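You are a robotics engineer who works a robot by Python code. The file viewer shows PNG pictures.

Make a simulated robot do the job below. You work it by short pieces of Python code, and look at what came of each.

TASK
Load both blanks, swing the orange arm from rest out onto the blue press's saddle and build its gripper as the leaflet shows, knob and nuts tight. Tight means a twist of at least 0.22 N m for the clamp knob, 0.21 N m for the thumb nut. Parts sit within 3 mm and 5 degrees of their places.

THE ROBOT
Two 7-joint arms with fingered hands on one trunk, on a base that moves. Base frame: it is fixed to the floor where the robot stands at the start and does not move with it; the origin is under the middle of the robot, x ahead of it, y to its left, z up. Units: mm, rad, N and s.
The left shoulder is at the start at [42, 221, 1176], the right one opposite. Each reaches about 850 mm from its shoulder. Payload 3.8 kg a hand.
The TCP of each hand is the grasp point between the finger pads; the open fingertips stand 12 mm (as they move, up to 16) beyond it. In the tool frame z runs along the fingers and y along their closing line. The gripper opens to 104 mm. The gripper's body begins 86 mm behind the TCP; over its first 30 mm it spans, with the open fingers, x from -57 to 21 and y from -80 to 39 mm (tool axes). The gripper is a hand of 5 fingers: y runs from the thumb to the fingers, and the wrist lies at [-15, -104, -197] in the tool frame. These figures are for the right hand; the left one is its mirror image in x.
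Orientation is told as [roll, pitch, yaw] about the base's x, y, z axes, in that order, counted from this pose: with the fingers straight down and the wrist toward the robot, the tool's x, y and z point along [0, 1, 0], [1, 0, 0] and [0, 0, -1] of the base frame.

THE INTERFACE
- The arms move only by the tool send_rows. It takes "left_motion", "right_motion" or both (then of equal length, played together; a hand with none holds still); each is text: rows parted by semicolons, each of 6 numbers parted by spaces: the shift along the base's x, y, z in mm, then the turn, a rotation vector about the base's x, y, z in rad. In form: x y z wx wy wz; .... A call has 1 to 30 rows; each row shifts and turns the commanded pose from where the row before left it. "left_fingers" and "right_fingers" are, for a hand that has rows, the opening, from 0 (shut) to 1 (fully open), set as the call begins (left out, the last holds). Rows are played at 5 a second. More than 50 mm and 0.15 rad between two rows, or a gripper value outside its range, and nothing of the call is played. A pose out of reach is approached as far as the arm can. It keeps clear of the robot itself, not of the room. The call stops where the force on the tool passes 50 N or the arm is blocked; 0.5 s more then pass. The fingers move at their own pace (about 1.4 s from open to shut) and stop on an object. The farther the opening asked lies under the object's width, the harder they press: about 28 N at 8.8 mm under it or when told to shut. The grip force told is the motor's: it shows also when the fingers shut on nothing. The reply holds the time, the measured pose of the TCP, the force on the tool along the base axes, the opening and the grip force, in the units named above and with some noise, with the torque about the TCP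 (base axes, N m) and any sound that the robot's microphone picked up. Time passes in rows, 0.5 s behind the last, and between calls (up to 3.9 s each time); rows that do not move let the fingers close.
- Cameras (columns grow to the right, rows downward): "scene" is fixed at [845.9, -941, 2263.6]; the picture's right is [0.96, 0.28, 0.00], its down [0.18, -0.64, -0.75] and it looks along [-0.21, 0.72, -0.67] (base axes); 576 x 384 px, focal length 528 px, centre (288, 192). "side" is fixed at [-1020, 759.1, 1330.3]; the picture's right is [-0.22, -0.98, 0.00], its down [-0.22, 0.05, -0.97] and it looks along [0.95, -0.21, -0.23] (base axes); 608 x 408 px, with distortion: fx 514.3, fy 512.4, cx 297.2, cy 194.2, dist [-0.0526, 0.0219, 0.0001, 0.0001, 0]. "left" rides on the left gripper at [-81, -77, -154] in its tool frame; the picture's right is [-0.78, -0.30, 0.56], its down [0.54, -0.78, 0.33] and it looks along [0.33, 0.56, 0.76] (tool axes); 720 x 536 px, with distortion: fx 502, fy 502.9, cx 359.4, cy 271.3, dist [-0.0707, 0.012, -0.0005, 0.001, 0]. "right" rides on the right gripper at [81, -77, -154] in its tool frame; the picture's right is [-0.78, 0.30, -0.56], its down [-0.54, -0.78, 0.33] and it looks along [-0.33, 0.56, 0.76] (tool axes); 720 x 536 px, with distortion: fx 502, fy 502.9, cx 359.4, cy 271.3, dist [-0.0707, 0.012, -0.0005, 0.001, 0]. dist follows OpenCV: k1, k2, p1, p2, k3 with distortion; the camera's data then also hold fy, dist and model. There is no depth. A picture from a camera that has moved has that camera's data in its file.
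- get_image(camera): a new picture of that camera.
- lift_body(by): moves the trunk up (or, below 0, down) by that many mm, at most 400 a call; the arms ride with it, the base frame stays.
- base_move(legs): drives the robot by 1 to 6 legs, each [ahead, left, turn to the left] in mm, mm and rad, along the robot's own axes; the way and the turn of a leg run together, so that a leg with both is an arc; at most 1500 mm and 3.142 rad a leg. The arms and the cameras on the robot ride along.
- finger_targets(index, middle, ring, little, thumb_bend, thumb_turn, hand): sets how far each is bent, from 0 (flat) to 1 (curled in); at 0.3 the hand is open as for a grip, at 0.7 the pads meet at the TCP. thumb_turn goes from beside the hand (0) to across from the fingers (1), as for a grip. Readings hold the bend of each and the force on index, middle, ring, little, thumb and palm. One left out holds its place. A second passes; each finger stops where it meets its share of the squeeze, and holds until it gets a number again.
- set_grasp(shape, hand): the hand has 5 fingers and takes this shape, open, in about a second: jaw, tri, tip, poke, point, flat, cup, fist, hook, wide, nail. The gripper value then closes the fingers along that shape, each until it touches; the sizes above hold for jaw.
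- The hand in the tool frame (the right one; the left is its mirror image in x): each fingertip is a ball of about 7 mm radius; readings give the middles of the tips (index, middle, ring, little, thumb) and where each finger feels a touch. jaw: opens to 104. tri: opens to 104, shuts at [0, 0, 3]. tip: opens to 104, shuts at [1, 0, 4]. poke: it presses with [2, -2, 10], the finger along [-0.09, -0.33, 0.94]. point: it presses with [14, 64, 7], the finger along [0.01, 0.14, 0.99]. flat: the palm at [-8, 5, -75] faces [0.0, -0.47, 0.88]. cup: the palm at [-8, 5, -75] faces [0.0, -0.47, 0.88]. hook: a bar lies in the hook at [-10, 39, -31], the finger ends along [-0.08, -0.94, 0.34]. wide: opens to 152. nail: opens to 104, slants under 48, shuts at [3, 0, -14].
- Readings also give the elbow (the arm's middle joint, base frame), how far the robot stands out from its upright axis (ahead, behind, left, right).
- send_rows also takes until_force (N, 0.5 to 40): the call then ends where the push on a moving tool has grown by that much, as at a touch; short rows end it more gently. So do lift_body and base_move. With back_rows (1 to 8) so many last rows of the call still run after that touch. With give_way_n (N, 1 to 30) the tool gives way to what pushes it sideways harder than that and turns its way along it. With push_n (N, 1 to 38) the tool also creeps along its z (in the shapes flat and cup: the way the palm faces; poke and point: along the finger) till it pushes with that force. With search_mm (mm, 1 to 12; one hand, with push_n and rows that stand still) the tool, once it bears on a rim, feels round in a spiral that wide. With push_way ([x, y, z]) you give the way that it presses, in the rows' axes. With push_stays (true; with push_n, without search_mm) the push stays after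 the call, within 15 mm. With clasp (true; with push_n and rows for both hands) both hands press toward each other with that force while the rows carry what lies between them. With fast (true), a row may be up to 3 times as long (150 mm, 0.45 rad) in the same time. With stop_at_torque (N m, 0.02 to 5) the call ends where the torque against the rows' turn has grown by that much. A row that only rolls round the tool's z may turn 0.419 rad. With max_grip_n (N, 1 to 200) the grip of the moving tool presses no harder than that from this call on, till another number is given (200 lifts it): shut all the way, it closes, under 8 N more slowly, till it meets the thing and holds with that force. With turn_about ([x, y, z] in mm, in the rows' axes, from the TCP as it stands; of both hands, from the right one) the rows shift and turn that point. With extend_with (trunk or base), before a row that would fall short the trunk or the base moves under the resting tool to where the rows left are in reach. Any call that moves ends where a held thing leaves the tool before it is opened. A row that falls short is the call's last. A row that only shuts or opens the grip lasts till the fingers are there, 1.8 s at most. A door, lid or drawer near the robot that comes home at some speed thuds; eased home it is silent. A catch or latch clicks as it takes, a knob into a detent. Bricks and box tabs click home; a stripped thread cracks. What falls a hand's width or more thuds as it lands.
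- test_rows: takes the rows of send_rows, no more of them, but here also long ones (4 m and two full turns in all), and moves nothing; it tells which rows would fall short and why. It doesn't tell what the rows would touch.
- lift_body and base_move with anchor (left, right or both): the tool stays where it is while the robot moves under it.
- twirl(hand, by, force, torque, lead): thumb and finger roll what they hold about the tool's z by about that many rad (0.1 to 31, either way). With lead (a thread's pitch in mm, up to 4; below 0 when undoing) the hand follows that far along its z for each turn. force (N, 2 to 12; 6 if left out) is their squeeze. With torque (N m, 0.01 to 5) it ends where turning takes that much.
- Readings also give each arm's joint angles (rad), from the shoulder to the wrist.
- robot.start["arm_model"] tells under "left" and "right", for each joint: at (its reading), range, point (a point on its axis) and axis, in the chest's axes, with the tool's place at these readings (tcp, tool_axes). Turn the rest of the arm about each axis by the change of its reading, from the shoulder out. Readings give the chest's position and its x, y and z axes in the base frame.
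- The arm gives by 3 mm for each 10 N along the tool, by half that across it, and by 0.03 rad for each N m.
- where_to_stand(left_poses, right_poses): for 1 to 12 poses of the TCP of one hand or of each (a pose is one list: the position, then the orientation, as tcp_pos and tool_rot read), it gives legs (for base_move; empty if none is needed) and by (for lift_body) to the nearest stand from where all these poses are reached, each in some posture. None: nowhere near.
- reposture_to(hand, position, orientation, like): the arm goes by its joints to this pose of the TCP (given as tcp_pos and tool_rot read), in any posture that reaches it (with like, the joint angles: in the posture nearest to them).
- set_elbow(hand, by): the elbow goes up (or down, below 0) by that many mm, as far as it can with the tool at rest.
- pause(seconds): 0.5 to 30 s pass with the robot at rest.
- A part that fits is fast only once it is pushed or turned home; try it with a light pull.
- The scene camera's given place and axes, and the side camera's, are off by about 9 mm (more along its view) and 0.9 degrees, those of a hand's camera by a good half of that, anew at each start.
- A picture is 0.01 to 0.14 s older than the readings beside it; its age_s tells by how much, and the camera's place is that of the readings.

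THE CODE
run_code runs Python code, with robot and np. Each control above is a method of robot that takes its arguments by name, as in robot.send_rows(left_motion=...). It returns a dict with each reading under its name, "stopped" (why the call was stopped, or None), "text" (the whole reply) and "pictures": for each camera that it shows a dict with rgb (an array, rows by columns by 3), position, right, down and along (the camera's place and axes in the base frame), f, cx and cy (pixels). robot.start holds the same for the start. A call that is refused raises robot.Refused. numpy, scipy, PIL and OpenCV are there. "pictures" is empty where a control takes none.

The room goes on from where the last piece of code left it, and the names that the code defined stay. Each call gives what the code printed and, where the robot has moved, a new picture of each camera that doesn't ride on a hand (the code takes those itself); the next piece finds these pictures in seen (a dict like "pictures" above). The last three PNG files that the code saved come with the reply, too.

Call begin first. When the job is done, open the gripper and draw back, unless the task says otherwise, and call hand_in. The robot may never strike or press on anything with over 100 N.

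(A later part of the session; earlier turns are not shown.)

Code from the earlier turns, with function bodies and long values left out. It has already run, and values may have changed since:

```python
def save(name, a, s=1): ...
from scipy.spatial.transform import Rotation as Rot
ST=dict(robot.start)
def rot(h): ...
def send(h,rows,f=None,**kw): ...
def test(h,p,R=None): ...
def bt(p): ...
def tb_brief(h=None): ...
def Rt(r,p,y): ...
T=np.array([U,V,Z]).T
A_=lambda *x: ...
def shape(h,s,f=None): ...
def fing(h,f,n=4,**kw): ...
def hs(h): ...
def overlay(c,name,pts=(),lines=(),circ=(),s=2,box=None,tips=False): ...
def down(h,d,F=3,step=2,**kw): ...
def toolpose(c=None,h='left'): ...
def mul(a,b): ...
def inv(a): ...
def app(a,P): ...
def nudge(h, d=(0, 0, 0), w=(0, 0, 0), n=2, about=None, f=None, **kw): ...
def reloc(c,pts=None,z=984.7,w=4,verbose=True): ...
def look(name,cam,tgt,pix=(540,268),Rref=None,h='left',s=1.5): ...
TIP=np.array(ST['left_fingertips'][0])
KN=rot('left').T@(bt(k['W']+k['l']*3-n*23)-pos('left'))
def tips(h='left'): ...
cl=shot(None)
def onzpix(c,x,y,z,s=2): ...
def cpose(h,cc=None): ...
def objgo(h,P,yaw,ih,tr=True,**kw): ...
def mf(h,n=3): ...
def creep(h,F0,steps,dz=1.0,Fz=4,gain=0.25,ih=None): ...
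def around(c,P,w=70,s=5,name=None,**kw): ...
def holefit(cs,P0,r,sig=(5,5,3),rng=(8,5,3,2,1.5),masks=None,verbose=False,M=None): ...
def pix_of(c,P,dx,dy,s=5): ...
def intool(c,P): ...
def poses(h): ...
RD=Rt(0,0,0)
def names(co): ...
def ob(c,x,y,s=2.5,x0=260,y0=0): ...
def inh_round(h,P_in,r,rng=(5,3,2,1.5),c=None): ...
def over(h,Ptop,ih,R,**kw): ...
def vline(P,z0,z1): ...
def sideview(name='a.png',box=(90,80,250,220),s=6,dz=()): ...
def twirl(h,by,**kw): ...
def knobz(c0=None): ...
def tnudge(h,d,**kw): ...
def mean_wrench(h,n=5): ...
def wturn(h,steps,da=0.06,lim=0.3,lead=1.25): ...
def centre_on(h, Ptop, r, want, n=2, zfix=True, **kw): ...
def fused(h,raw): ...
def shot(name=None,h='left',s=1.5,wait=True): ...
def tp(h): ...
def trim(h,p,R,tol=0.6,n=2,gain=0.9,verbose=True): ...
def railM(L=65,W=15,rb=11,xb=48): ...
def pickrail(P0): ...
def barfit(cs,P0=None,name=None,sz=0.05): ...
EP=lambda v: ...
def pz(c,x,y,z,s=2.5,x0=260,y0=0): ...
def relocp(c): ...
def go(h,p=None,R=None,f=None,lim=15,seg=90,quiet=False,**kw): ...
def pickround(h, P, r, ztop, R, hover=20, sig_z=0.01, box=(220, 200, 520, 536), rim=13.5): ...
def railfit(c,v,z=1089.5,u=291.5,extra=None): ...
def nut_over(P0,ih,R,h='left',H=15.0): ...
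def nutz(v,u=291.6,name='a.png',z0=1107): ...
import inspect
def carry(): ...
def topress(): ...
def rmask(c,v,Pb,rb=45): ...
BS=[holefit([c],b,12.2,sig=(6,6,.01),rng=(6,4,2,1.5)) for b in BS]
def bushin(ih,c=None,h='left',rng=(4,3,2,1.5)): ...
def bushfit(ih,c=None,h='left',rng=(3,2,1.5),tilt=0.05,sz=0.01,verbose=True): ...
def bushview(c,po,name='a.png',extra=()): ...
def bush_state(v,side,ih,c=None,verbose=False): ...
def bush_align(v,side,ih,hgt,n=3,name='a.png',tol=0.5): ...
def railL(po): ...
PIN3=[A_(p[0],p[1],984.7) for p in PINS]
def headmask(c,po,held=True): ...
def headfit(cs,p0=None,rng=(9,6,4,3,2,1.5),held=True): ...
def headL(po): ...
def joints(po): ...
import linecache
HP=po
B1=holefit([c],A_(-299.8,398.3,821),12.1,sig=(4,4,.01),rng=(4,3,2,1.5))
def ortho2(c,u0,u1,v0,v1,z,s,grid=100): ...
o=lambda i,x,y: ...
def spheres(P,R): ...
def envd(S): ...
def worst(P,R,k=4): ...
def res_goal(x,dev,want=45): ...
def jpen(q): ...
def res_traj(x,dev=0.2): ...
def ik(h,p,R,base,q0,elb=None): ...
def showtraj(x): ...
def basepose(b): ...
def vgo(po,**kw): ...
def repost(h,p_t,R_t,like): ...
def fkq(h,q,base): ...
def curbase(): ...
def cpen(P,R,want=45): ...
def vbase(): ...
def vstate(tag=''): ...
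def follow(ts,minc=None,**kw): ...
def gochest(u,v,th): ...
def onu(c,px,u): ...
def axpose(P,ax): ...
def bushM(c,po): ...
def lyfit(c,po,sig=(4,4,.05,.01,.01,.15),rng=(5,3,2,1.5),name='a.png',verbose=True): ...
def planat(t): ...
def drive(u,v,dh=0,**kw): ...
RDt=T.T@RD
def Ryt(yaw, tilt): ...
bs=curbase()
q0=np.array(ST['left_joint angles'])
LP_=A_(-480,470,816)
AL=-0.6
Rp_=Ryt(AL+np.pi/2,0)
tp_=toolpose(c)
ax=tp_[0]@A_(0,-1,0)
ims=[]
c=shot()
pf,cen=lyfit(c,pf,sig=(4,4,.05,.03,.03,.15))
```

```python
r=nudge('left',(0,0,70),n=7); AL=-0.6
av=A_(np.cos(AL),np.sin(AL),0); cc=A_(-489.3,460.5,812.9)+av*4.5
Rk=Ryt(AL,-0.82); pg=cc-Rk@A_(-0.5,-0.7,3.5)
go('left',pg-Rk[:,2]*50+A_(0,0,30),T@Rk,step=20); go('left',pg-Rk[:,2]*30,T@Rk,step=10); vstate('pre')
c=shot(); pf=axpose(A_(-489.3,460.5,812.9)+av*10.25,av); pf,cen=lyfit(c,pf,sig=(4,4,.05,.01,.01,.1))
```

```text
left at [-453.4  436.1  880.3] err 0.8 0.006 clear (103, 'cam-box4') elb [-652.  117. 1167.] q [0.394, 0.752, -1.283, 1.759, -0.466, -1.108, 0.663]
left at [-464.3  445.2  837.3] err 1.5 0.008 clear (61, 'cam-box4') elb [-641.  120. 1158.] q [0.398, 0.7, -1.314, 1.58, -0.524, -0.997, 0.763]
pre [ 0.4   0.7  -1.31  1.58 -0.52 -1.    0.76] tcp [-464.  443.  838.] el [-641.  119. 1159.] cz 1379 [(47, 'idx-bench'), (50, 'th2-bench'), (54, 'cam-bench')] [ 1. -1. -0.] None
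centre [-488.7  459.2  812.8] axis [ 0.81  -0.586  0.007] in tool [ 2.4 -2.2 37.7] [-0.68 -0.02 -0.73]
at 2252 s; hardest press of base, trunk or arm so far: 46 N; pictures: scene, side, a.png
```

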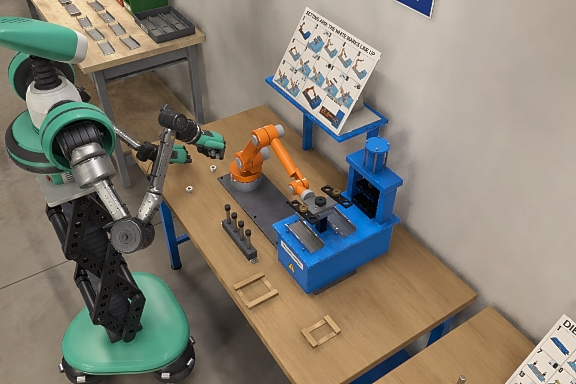

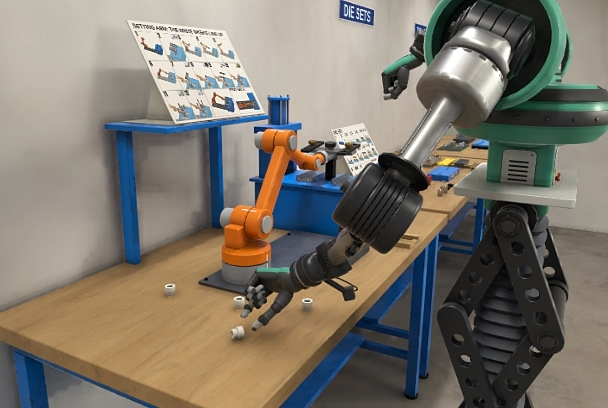

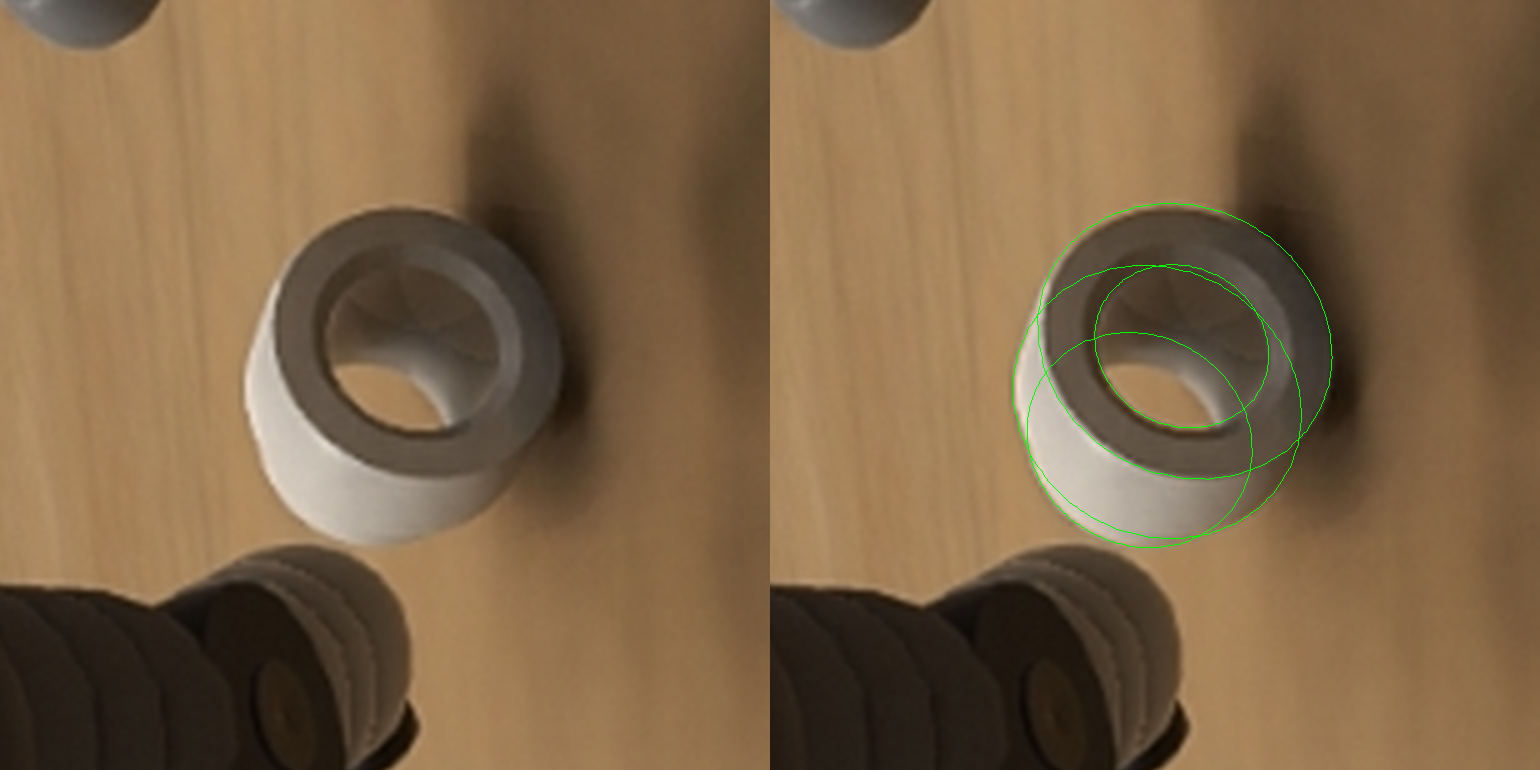

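```python
ccol=cen+pf[0][:,2]*4.5; it=intool(c,ccol); print(it.round(1))
d=rot('left')@(it-A_(-0.5,-0.7,3.5)); r=send('left',[np.r_[d/12,0,0,0]]*12,until_force=1.5); hs('left'); vstate('g')
c=shot(); pf,cen=lyfit(c,pf,sig=(2,2,.05,.01,.01,.1)); it=intool(c,cen+pf[0][:,2]*4.5); print(it.round(1), intool(c,A_(-489.2,460.2,812.9)+av*4.5).round(1))
```

```text
[-0.6 -2.3 34.4]
left p [-483.8  456.8  816.4] F [1.  0.4 0.1] M [-0.02 -0.01  0.01] w 42.5 g 0.0 ff [0.0, 0.1, 0.0, 0.1, 0.1, 0.0] stop None
g [ 0.4   0.68 -1.31  1.46 -0.56 -0.91  0.81] tcp [-484.  455.  816.] el [-636.  121. 1157.] cz 1379 [(25, 'idx-bench'), (28, 'th2-bench'), (31, 'cam-bench')] [1. 0. 0.] None
centre [-489.6  458.1  812.6] axis [ 0.803 -0.595  0.023] in tool [ 1.5 -1.8  6.8] [-0.67 -0.03 -0.74]
[-1.5 -2.   3.5] [-0.8  0.2  4. ]
at 2255 s; hardest press of base, trunk or arm so far: 46 N; pictures: scene, side, a.png
```

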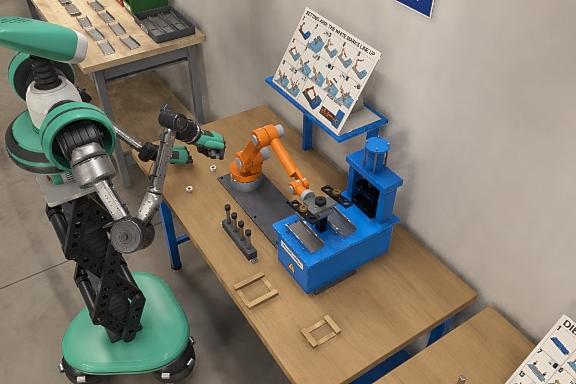

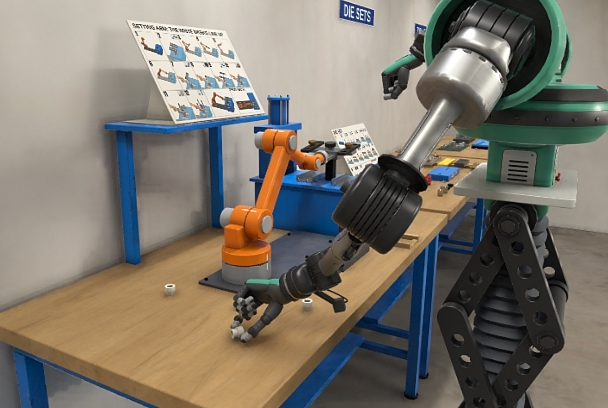

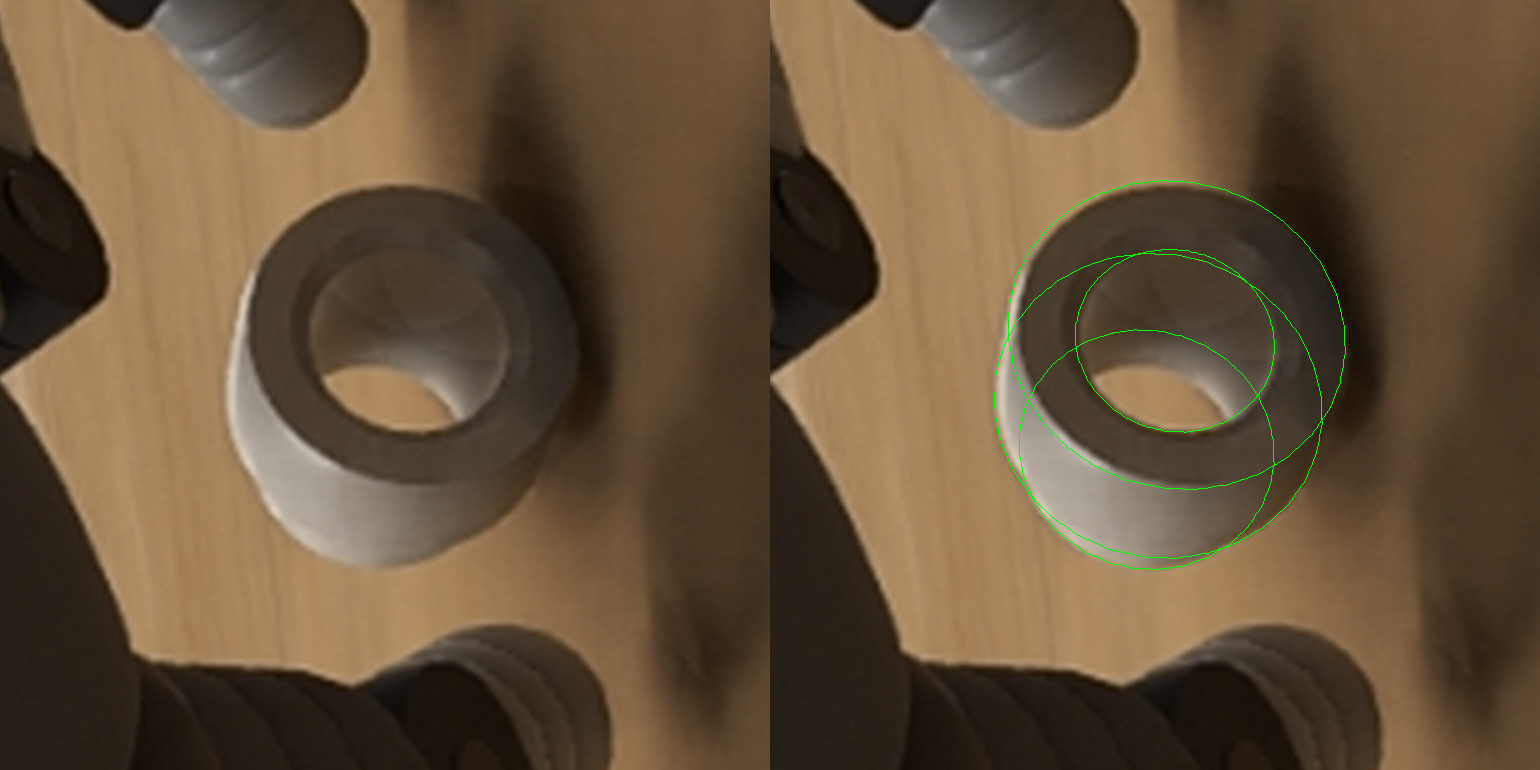

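```python
tnudge('left',(-0.5,-0.3,0.3))
fing('left',0.0,n=10,max_grip_n=3); hs('left'); print(ST['left_fingertips'],ST['left_touch'])
c0_=shot(); ihp=mul(inv(toolpose(c0_)),pf)
r=nudge('left',(0,0,25),n=5); hs('left'); c=shot()
pf2,cen=lyfit(c,mul(toolpose(c),ihp),sig=(2,2,1,.1,.1,.1),rng=(6,4,3,2,1.5)); ihp=mul(inv(toolpose(c)),pf2); print(ST['left_touch'])
```

```text
left p [-482.2  457.2  815. ] F [ 0.1 -0.1 -0.7] M [ 0.    0.01 -0.02] w 17.9 g 2.8 ff [3.8, 0.0, 0.0, 0.1, 3.8, 0.0] stop None
[[0.4, 16.5, 4.7], [8.6, -3.4, -51.4], [25.4, -5.8, -59.5], [35.9, -6.7, -66.3], [-0.4, -20.3, 2.6]] [[-0.2, 11.3, 3.3], None, None, None, [0.2, -14.0, 3.3]]
left p [-483.9  456.6  840.4] F [-0.2  0.2  0.8] M [ 0.01 -0.02 -0.04] w 17.9 g 3.1 ff [3.8, 0.1, 0.0, 0.0, 3.8, 0.0] stop None
centre [-490.9  459.8  837.8] axis [ 0.799 -0.601 -0.025] in tool [ 3.7 -1.3  7.4] [-0.7  -0.04 -0.71]
[[0.2, 10.4, 4.3], None, None, None, [-0.1, -14.3, 3.4]]
at 2261 s; hardest press of base, trunk or arm so far: 46 N; pictures: scene, side, a.png
```

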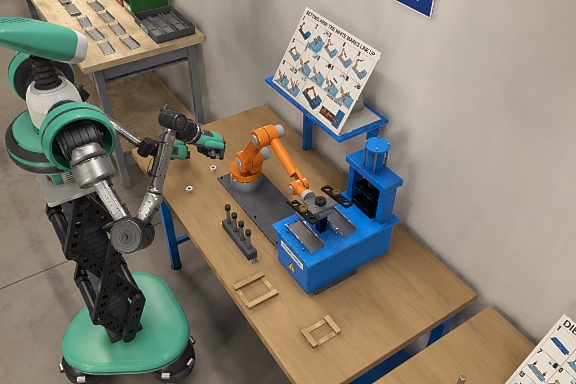

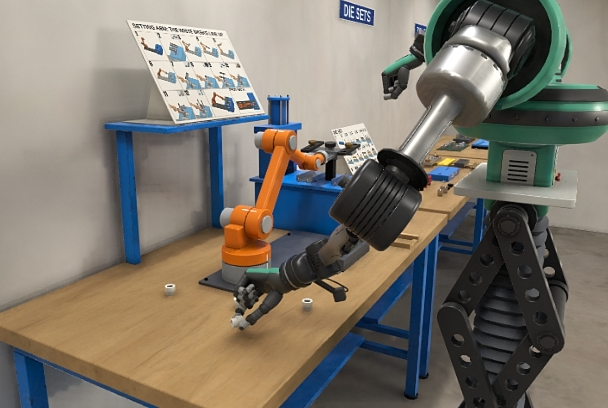

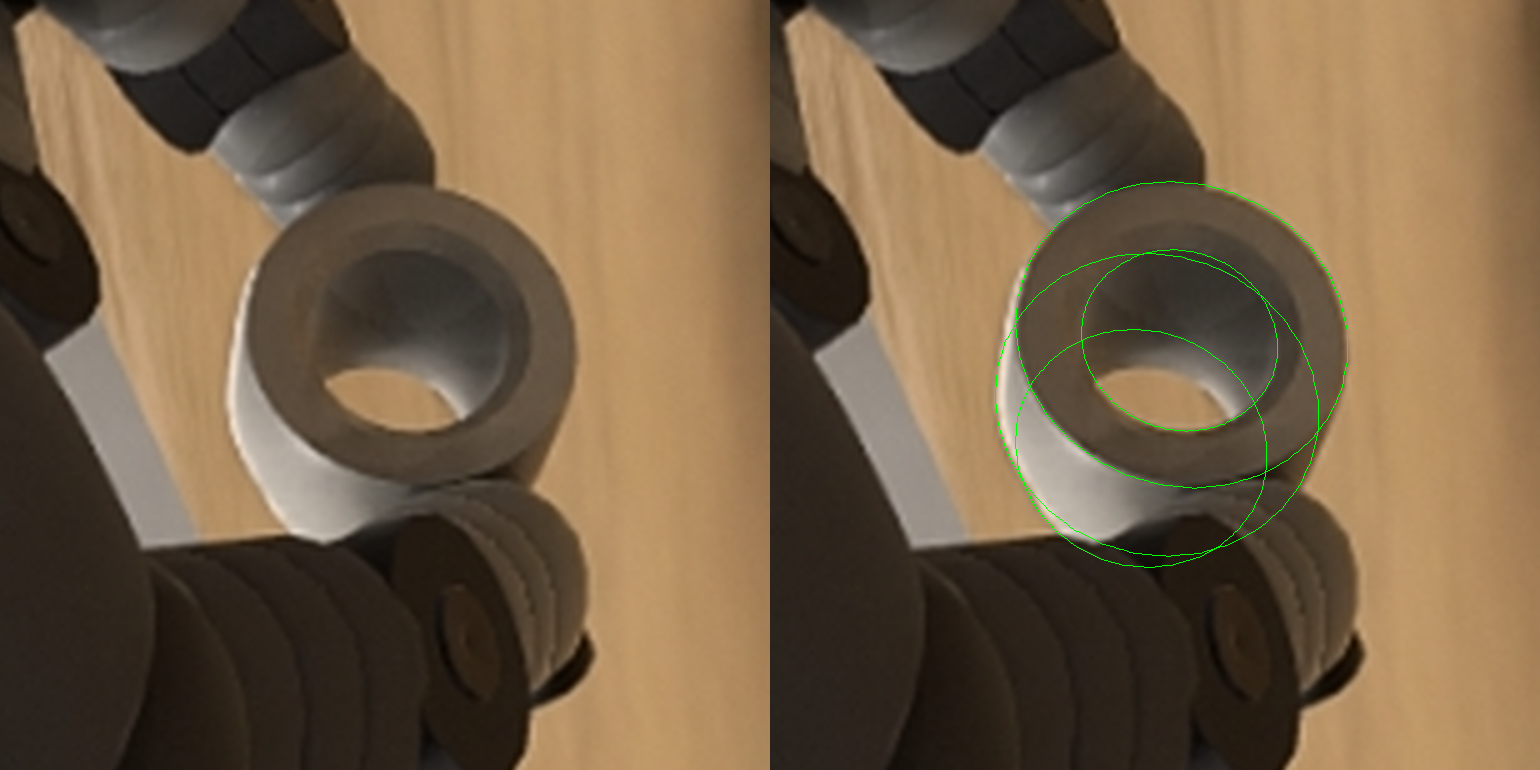

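```python
go('left',(-485,455,865),T@Ryt(-0.3,-0.3),step=15,quiet=True); go('left',(-485,455,865),T@Ryt(0.3,0.2),step=15,quiet=True); Rs=Ryt(0.8,0.73)
go('left',(-485,455,850),T@Rs,step=15); vstate('s'); hs('left')
c=shot(); pf2,cen=lyfit(c,mul(toolpose(c),ihp),sig=(2,2,1,.1,.1,.1),rng=(4,3,2,1.5)); print('spigot end',app(pf2,[(0,0,-20.5)])[0].round(1))
h_=app(pf2,[(0,0,-20.5)])[0][2]-800.5
r=down('left',h_-5,F=1.5,step=3); r=down('left',9,F=0.9,step=0.7); print(tp('left')[1])
c=shot(); pf2,cen=lyfit(c,mul(toolpose(c),ihp),sig=(2,2,1,.1,.1,.1),rng=(4,3,2,1.5)); print('spigot end',app(pf2,[(0,0,-20.5)])[0].round(1))
```

```text
left at [-484.4  456.2  848.9] err 1.8 0.004 clear (104, 'wrist-box4') elb [-628.   10. 1129.] q [-0.15, 0.6, -0.487, 1.616, -0.456, -0.543, 2.173]
s [-0.15  0.6  -0.49  1.62 -0.46 -0.54  2.17] tcp [-485.  455.  850.] el [-629.    8. 1128.] cz 1378 [(41, 'c3-bench'), (46, 'c2-bench'), (52, 'k2-bench')] [-0.  1. -1.] None
left p [-484.4  456.2  848.9] F [-0.2  0.8 -0.7] M [ 0.01  0.01 -0.02] w 17.9 g 2.8 ff [3.8, 0.0, 0.0, 0.1, 3.7, 0.0] stop None
centre [-480.9  456.9  841.1] axis [-0.004  0.023  1.   ] in tool [ 3.  -1.3  8.2] [-0.68  0.02 -0.74]
spigot end [-480.9  456.7  830.9]
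left p [-483.7  456.5  824.2] F [-0.8  0.9 -0.2] M [ 0.02  0.01 -0.04] w 17.2 g 3.5 ff [3.8, 0.0, 0.1, 0.1, 3.8, 0.1] stop None
left p [-485.2  455.7  819.6] F [-0.4 -0.   1.6] M [-0.01  0.02  0.03] w 17.1 g 3.3 ff [4.0, 0.0, 0.0, 0.0, 3.9, 0.0] stop stopped in row 9 (left hand): the force on the tool changed by as much as was asked; the commanded pose now lies on the row's line, as far along as the tool got
[-484.654  455.833  819.184]
centre [-481.8  457.   810.9] axis [0.001 0.004 1.   ] in tool [ 3.4 -1.2  8.1] [-0.67 -0.   -0.74]
spigot end [-481.8  457.   800.7]
at 2275 s; hardest press of base, trunk or arm so far: 46 N; pictures: scene, side, a.png
```

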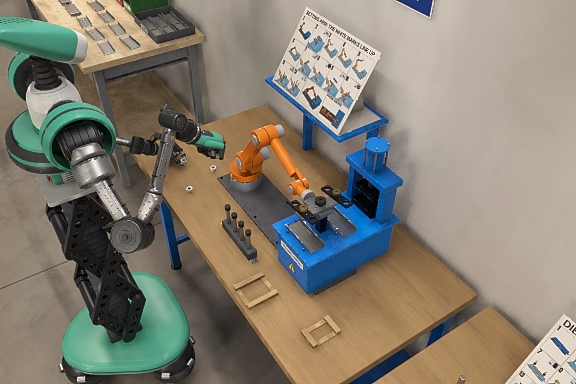

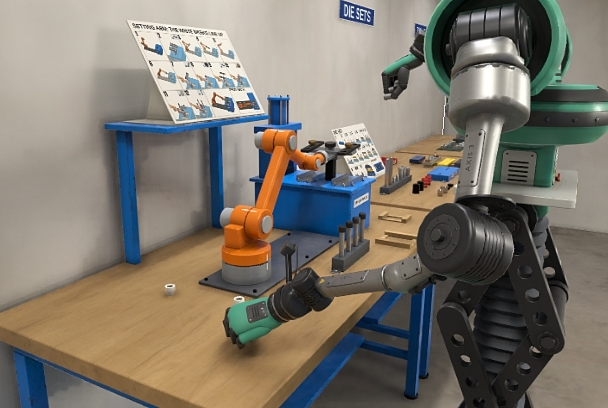

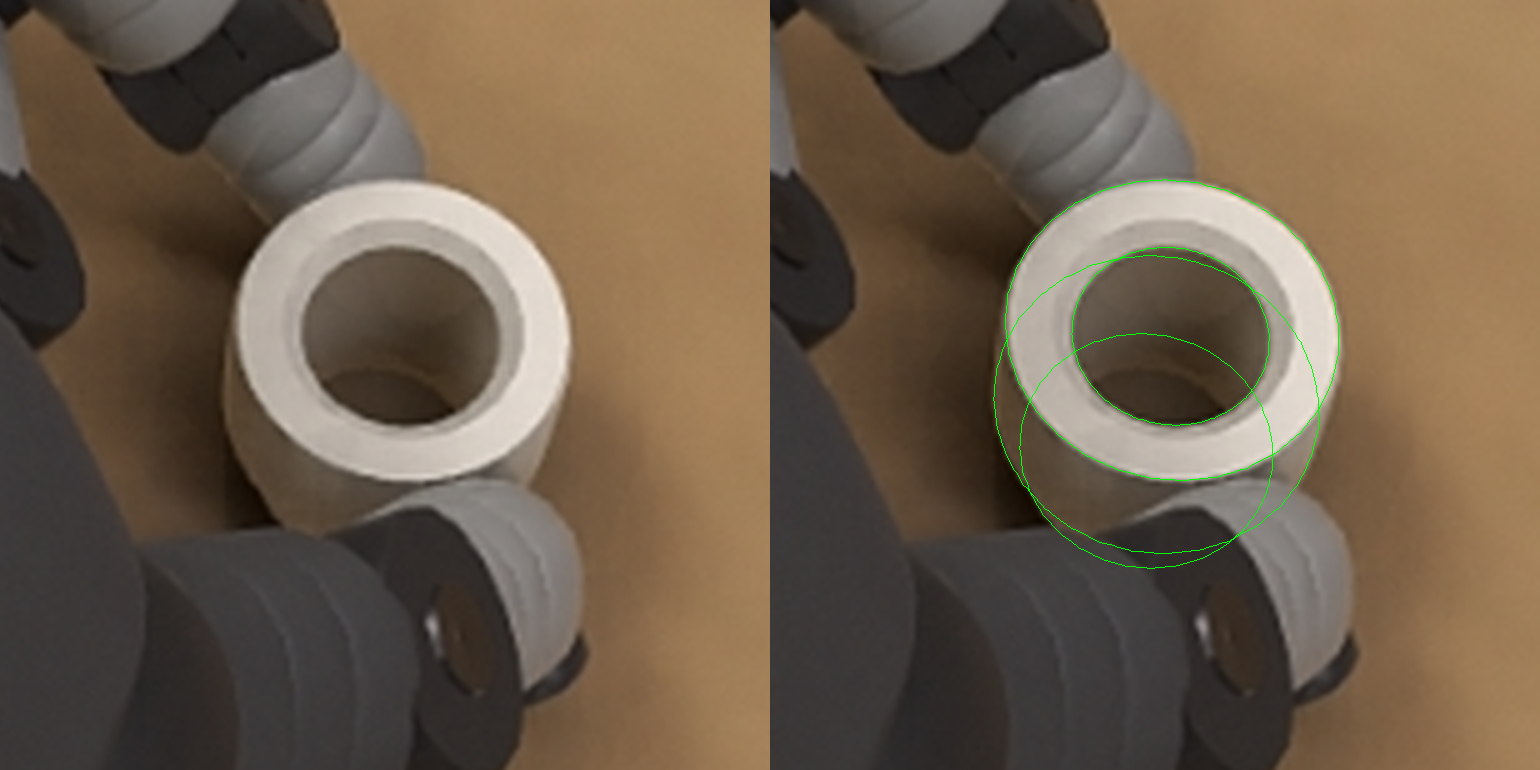

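```python
fing('left',0.42,n=5); r=send('left',[np.r_[bt(-Rs[:,2]*5+A_(0,0,3)),0,0,0]]*8); hs('left')
go('left',(-490,440,930),T@Ryt(0.4,0.3),step=20,quiet=True); go('left',(-480,430,1000),RD,step=20)
c=shot(); B2=holefit([c],A_(-481.8,457,821),12.1,sig=(4,4,.01),rng=(4,3,2,1.5)); print(B2); overlay(c,'a.png',circ=[(B2,12.1),(B1,12.1),(BS[0],12.1),(BS[2],12.1)],s=1.5)
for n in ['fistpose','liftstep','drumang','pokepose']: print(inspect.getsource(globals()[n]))
print(KN,TIP)
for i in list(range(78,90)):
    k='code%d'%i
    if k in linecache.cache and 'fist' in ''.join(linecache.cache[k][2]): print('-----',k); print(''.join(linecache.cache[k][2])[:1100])
```

```text
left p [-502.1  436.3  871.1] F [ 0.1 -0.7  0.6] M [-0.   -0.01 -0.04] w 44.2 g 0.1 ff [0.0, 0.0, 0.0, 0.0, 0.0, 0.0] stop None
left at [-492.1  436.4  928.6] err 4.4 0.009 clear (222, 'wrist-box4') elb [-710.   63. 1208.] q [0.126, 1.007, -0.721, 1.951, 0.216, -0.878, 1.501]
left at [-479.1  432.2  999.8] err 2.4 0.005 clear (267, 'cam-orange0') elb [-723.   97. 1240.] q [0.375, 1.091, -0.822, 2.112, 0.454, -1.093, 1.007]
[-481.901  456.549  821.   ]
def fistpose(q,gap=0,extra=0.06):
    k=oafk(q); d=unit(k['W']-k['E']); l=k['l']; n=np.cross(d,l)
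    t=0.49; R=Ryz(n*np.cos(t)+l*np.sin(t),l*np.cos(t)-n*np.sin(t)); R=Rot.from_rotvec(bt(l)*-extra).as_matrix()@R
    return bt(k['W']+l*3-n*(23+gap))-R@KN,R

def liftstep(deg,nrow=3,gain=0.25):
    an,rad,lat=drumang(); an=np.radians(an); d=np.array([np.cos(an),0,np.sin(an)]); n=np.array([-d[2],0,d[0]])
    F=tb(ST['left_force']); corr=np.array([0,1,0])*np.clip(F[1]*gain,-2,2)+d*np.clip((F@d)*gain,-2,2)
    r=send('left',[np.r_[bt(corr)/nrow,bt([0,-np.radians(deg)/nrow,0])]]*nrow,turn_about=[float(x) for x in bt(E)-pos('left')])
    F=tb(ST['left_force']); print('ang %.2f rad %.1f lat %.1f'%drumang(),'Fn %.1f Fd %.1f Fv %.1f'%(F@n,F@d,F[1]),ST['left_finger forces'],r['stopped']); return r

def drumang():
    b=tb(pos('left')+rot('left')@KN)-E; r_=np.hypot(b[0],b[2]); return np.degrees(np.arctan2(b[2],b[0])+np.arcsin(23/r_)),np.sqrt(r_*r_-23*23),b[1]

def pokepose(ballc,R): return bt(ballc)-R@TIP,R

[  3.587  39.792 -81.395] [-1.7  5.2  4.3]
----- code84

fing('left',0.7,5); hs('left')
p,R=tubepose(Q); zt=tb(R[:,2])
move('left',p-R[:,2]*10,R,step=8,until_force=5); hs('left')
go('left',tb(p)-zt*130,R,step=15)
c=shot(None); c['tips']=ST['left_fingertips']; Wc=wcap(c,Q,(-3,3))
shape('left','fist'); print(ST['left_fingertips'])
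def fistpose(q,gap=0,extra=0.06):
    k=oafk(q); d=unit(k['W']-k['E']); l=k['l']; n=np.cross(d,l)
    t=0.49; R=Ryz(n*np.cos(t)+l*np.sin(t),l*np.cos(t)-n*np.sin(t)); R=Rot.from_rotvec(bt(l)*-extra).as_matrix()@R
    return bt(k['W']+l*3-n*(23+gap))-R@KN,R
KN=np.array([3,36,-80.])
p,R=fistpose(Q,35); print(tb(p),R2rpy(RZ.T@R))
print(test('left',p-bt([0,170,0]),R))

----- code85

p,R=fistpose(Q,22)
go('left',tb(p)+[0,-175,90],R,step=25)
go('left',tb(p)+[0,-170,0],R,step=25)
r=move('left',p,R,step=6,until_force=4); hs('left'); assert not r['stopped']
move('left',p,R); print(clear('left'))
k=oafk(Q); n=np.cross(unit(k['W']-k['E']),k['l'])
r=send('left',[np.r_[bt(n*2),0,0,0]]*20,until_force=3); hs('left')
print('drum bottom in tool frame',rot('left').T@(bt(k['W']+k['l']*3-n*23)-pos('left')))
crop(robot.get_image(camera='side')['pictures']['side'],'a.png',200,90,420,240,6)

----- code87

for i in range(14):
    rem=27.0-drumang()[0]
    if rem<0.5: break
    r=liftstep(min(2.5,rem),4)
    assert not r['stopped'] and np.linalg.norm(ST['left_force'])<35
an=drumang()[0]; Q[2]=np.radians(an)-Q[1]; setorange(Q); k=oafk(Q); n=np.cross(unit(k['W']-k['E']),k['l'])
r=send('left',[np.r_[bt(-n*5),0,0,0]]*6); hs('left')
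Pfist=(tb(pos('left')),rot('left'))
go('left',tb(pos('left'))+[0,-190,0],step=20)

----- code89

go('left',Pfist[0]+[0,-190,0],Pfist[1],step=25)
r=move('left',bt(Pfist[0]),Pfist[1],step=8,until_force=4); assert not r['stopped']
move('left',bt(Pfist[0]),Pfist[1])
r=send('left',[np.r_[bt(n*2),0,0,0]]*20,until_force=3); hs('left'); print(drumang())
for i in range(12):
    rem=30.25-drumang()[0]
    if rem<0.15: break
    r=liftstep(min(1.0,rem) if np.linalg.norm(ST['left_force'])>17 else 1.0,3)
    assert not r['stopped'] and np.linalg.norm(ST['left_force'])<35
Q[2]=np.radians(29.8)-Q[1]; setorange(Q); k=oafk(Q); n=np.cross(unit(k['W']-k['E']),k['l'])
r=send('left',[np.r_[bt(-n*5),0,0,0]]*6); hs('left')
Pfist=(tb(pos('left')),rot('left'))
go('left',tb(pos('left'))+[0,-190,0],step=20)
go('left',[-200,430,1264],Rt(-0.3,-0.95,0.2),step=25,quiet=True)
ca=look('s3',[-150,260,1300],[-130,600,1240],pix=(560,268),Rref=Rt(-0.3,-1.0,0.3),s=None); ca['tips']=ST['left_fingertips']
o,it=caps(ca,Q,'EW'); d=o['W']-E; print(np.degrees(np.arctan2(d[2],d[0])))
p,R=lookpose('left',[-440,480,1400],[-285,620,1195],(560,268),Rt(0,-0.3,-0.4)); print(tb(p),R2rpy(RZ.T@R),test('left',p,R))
at 2283 s; hardest press of base, trunk or arm so far: 46 N; pictures: scene, side, a.png
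```

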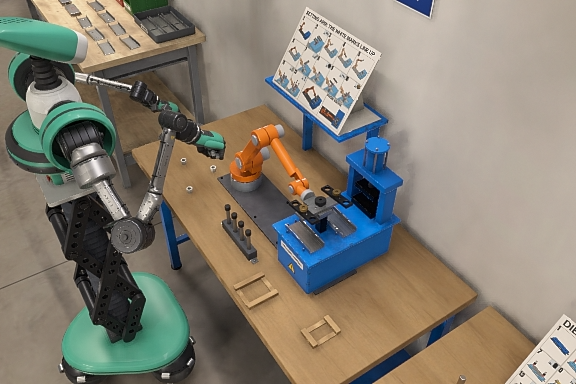

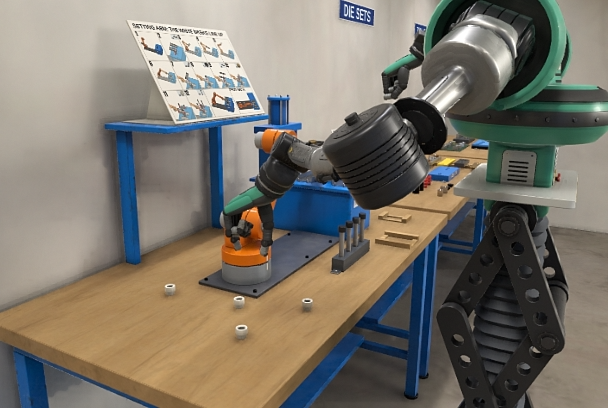

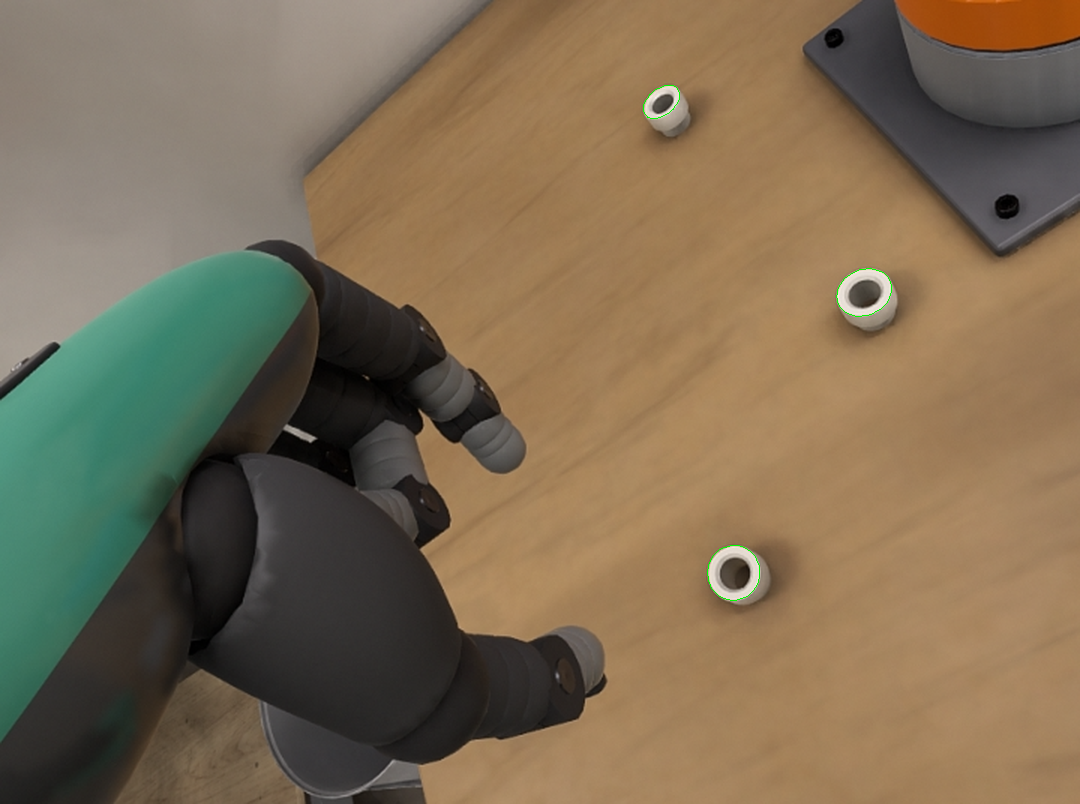

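```python
BLOOSE=[B1,B2,BS[0],BS[2]]
carry(); shape('left','jaw',0.85); topress(); tb_brief('left')
go('left',(200,560,1230),RD,step=25,quiet=True); go('left',(250,570,1190),RD,step=20,quiet=True); c1=reloc(dict(shot()))
go('left',(150.5,624,1190),RD,step=20); c2=shot()
HP=headfit([c1,c2],HP,rng=(4,3,2,1.5),held=False); Wn=app(HP,[(-140.3,0,-18)])[0]; print(Wn)
cir=lambda cen,r:[cen+r*A_(np.cos(t),0,np.sin(t)) for t in np.linspace(0,2*np.pi,25)]
W_=A_(146.5,618,1054.5)
overlay(c2,'a.png',lines=[cir(W_+A_(0,-24,0),14),cir(W_+A_(0,35.5,0),23),cir(W_+A_(0,-21,0),23)]+headL(HP),s=2,tips=True);
```

```text
drive (array([385.045,  10.695]), np.float64(-0.0063386688512243605)) None
drive (array([365.328,  31.052]), np.float64(-0.010338668851224364)) None
left p [ 118.7  454.8 1237.4] F [-0.3  0.2 -0.2] M [-0.03 -0.04 -0.02] w 89.3 g 0.1 ff [0.0, 0.0, 0.0, 0.0, 0.0, 0.0] stop None
left p [ 118.726  454.784 1237.4  ] F [-0.272  0.161 -0.2  ] M [-0.031 -0.04  -0.02 ] w 89.3 g 0.1 elb [-122.507  144.334 1313.9  ] q [0.766, 1.215, -0.51, 2.297, 1.058, -1.543, 0.855] stop None
reloc 6 [-0.15  -0.073 -0.9   -0.001  0.001  0.001] [-0.2 -0.1  0.4  0.   0.1  0.1 -0.1  0.1  0.3  0.1 -1.6 -1.7]
left at [ 150.9  622.7 1191.3] err 1.9 0.003 clear (189, 'wrist-box3') elb [ -32.  254. 1274.] q [1.021, 0.721, -0.785, 1.613, 0.771, -1.422, 0.606]
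fit pos [ 282.85  617.94 1091.24] rpy(deg) [-0.01 -8.07  0.85] n 573 / 1104 med 0.47
[ 146.482  615.906 1053.711]
at 2302 s; hardest press of base, trunk or arm so far: 46 N; pictures: scene, side, a.png
```

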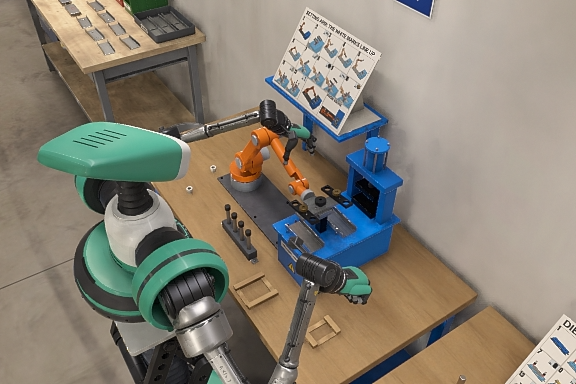

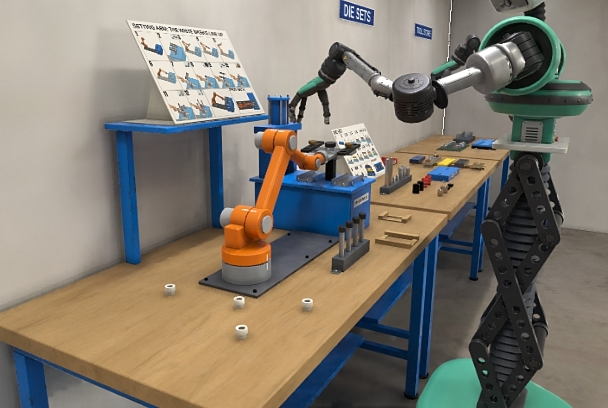

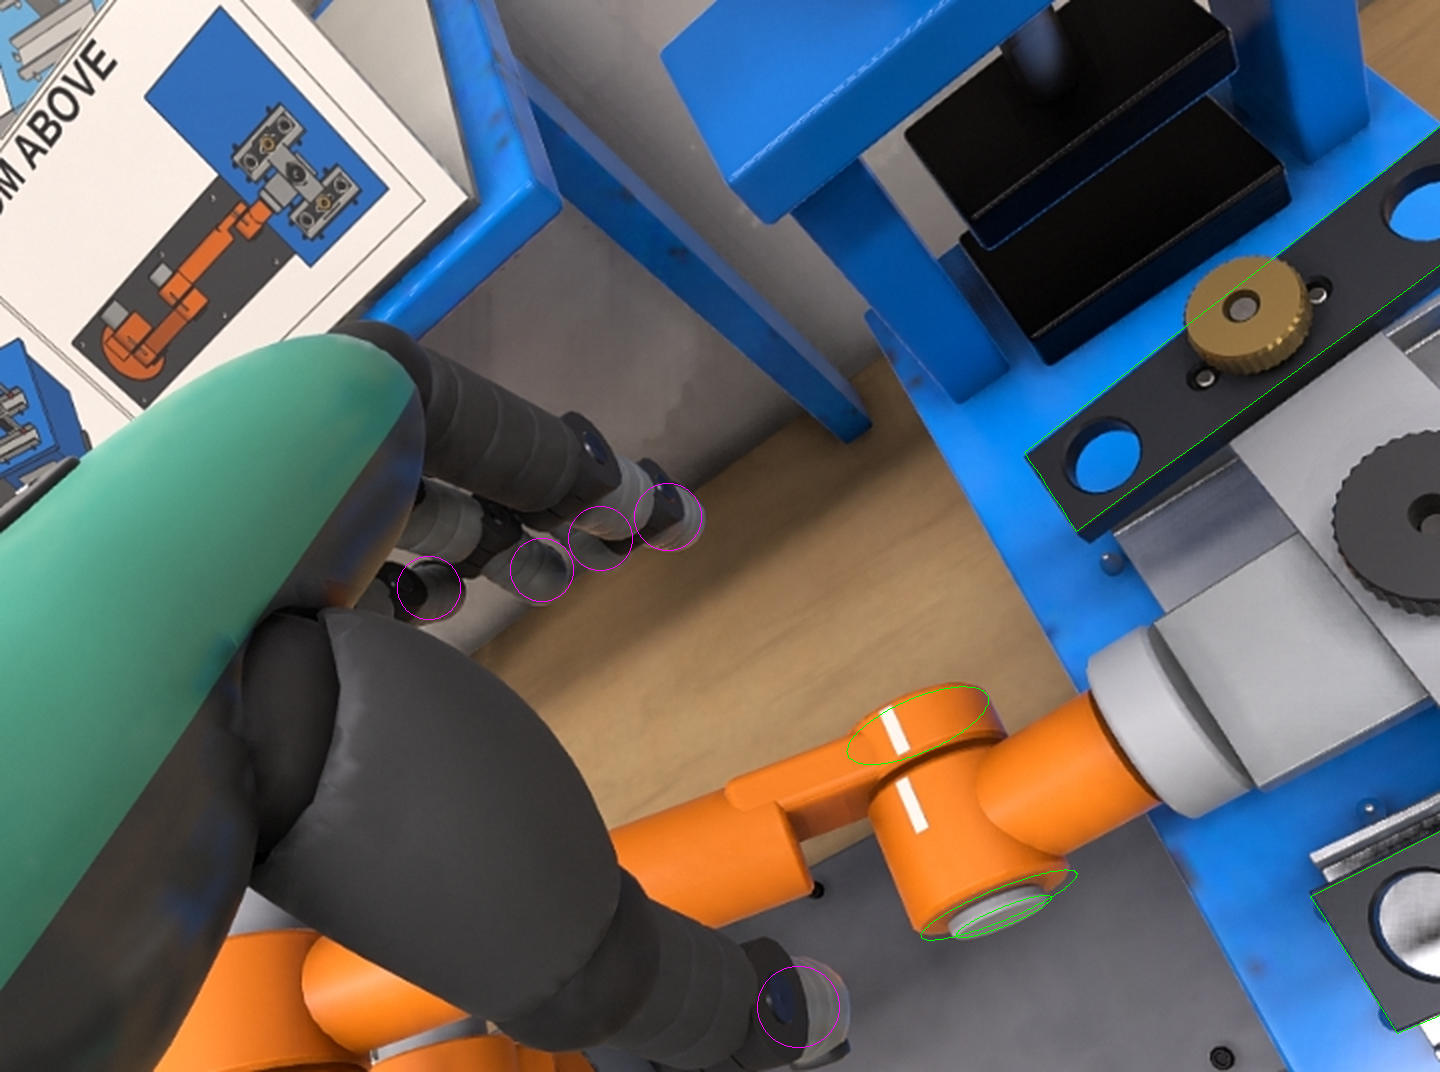

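```python
go('right',(530,480,1180),Rt(0,0,0.2),step=30)
cR0=look('rl',(430,430,1160),(270,620,1070),(170,160),Rt(0,0,0.2),h='right',s=0)
go('left',(150.5,623.6,1100),RD,step=15); trim('left',A_(150.5,623.6,1090),RD)
r=down('left',47,F=2.5,step=4); assert not r['stopped']; print(tips().round(1))
cl=shot(None); overlay(cl,'a.png',s=1.5,tips=True)
cR0=shot(None,'right'); overlay(cR0,'b.png',s=3,lines=headL(HP),pts=PIN3,box=(0,0,400,330));
```

```text
right at [ 530.5  481.9 1180. ] err 1.9 0.006 clear (329, 'cam-orange4') elb [ 783.  190. 1221.] q [0.634, 0.785, -0.532, 2.18, 0.749, -1.59, 0.621]
rl tcp [ 403.  585. 1053.] [ 0.351 -0.552  0.319]
right at [ 401.6  584.9 1052. ] err 2.1 0.004 clear (142, 'wrist-box0') elb [ 719.  162. 1145.] q [0.384, 0.527, -0.682, 1.684, 0.578, -0.417, 0.386]
left at [ 148.5  623.6 1099.2] err 2.2 0.006 clear (116, 'wrist-orange3') elb [ -29.  243. 1245.] q [0.873, 0.714, -0.829, 1.562, 0.677, -1.248, 0.625]
trim 2 [ 150.   623.6 1090.8] err [ 0.5 -0.  -0.8] ang 0.006
left p [ 150.5  623.8 1046.8] F [1.3 1.4 0.7] M [-0.1   0.05 -0.06] w 84.9 g 0.1 ff [0.0, 0.0, 0.0, 1.9, 0.0, 0.0] stop stopped in row 12 (left hand): the force on the tool changed by as much as was asked; the commanded pose now lies on the row's line, as far along as the tool got
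Traceback (most recent call last):
  File "code281", line 4, in <module>
    r=down('left',47,F=2.5,step=4); assert not r['stopped']; print(tips().round(1))
                                           ^^^^^^^^^^^^^^^^
AssertionError
at 2317 s; hardest press of base, trunk or arm so far: 46 N; pictures: scene, side
```

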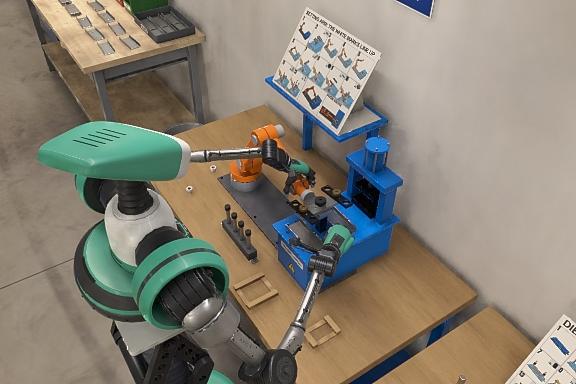

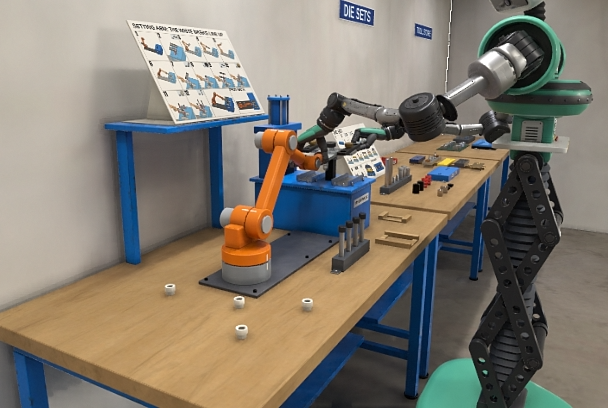

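```python
nudge('right',(25,-10,5),n=3); nudge('left',(0.5,1.5,0),n=1); hs('left'); print(tips().round(1))
cl=shot(None); overlay(cl,'a.png',s=1.5,tips=True)
cR0=shot(None,'right'); overlay(cR0,'b.png',s=3,lines=headL(HP),pts=PIN3,box=(0,0,400,330));
```

```text
left p [ 150.7  625.6 1048. ] F [ 0.4 -0.8  0.2] M [ 0.02  0.03 -0.03] w 86.3 g 0.0 ff [0.1, 0.1, 0.0, 0.5, 0.0, 0.0] stop None
[[ 157.4  676.5 1043.8]
 [ 139.5  678.  1043.5]
 [ 125.2  677.2 1047.5]
 [ 108.1  677.6 1063.5]
 [ 150.2  574.  1045.3]]
at 2321 s; hardest press of base, trunk or arm so far: 46 N; pictures: scene, side, a.png, b.png
```

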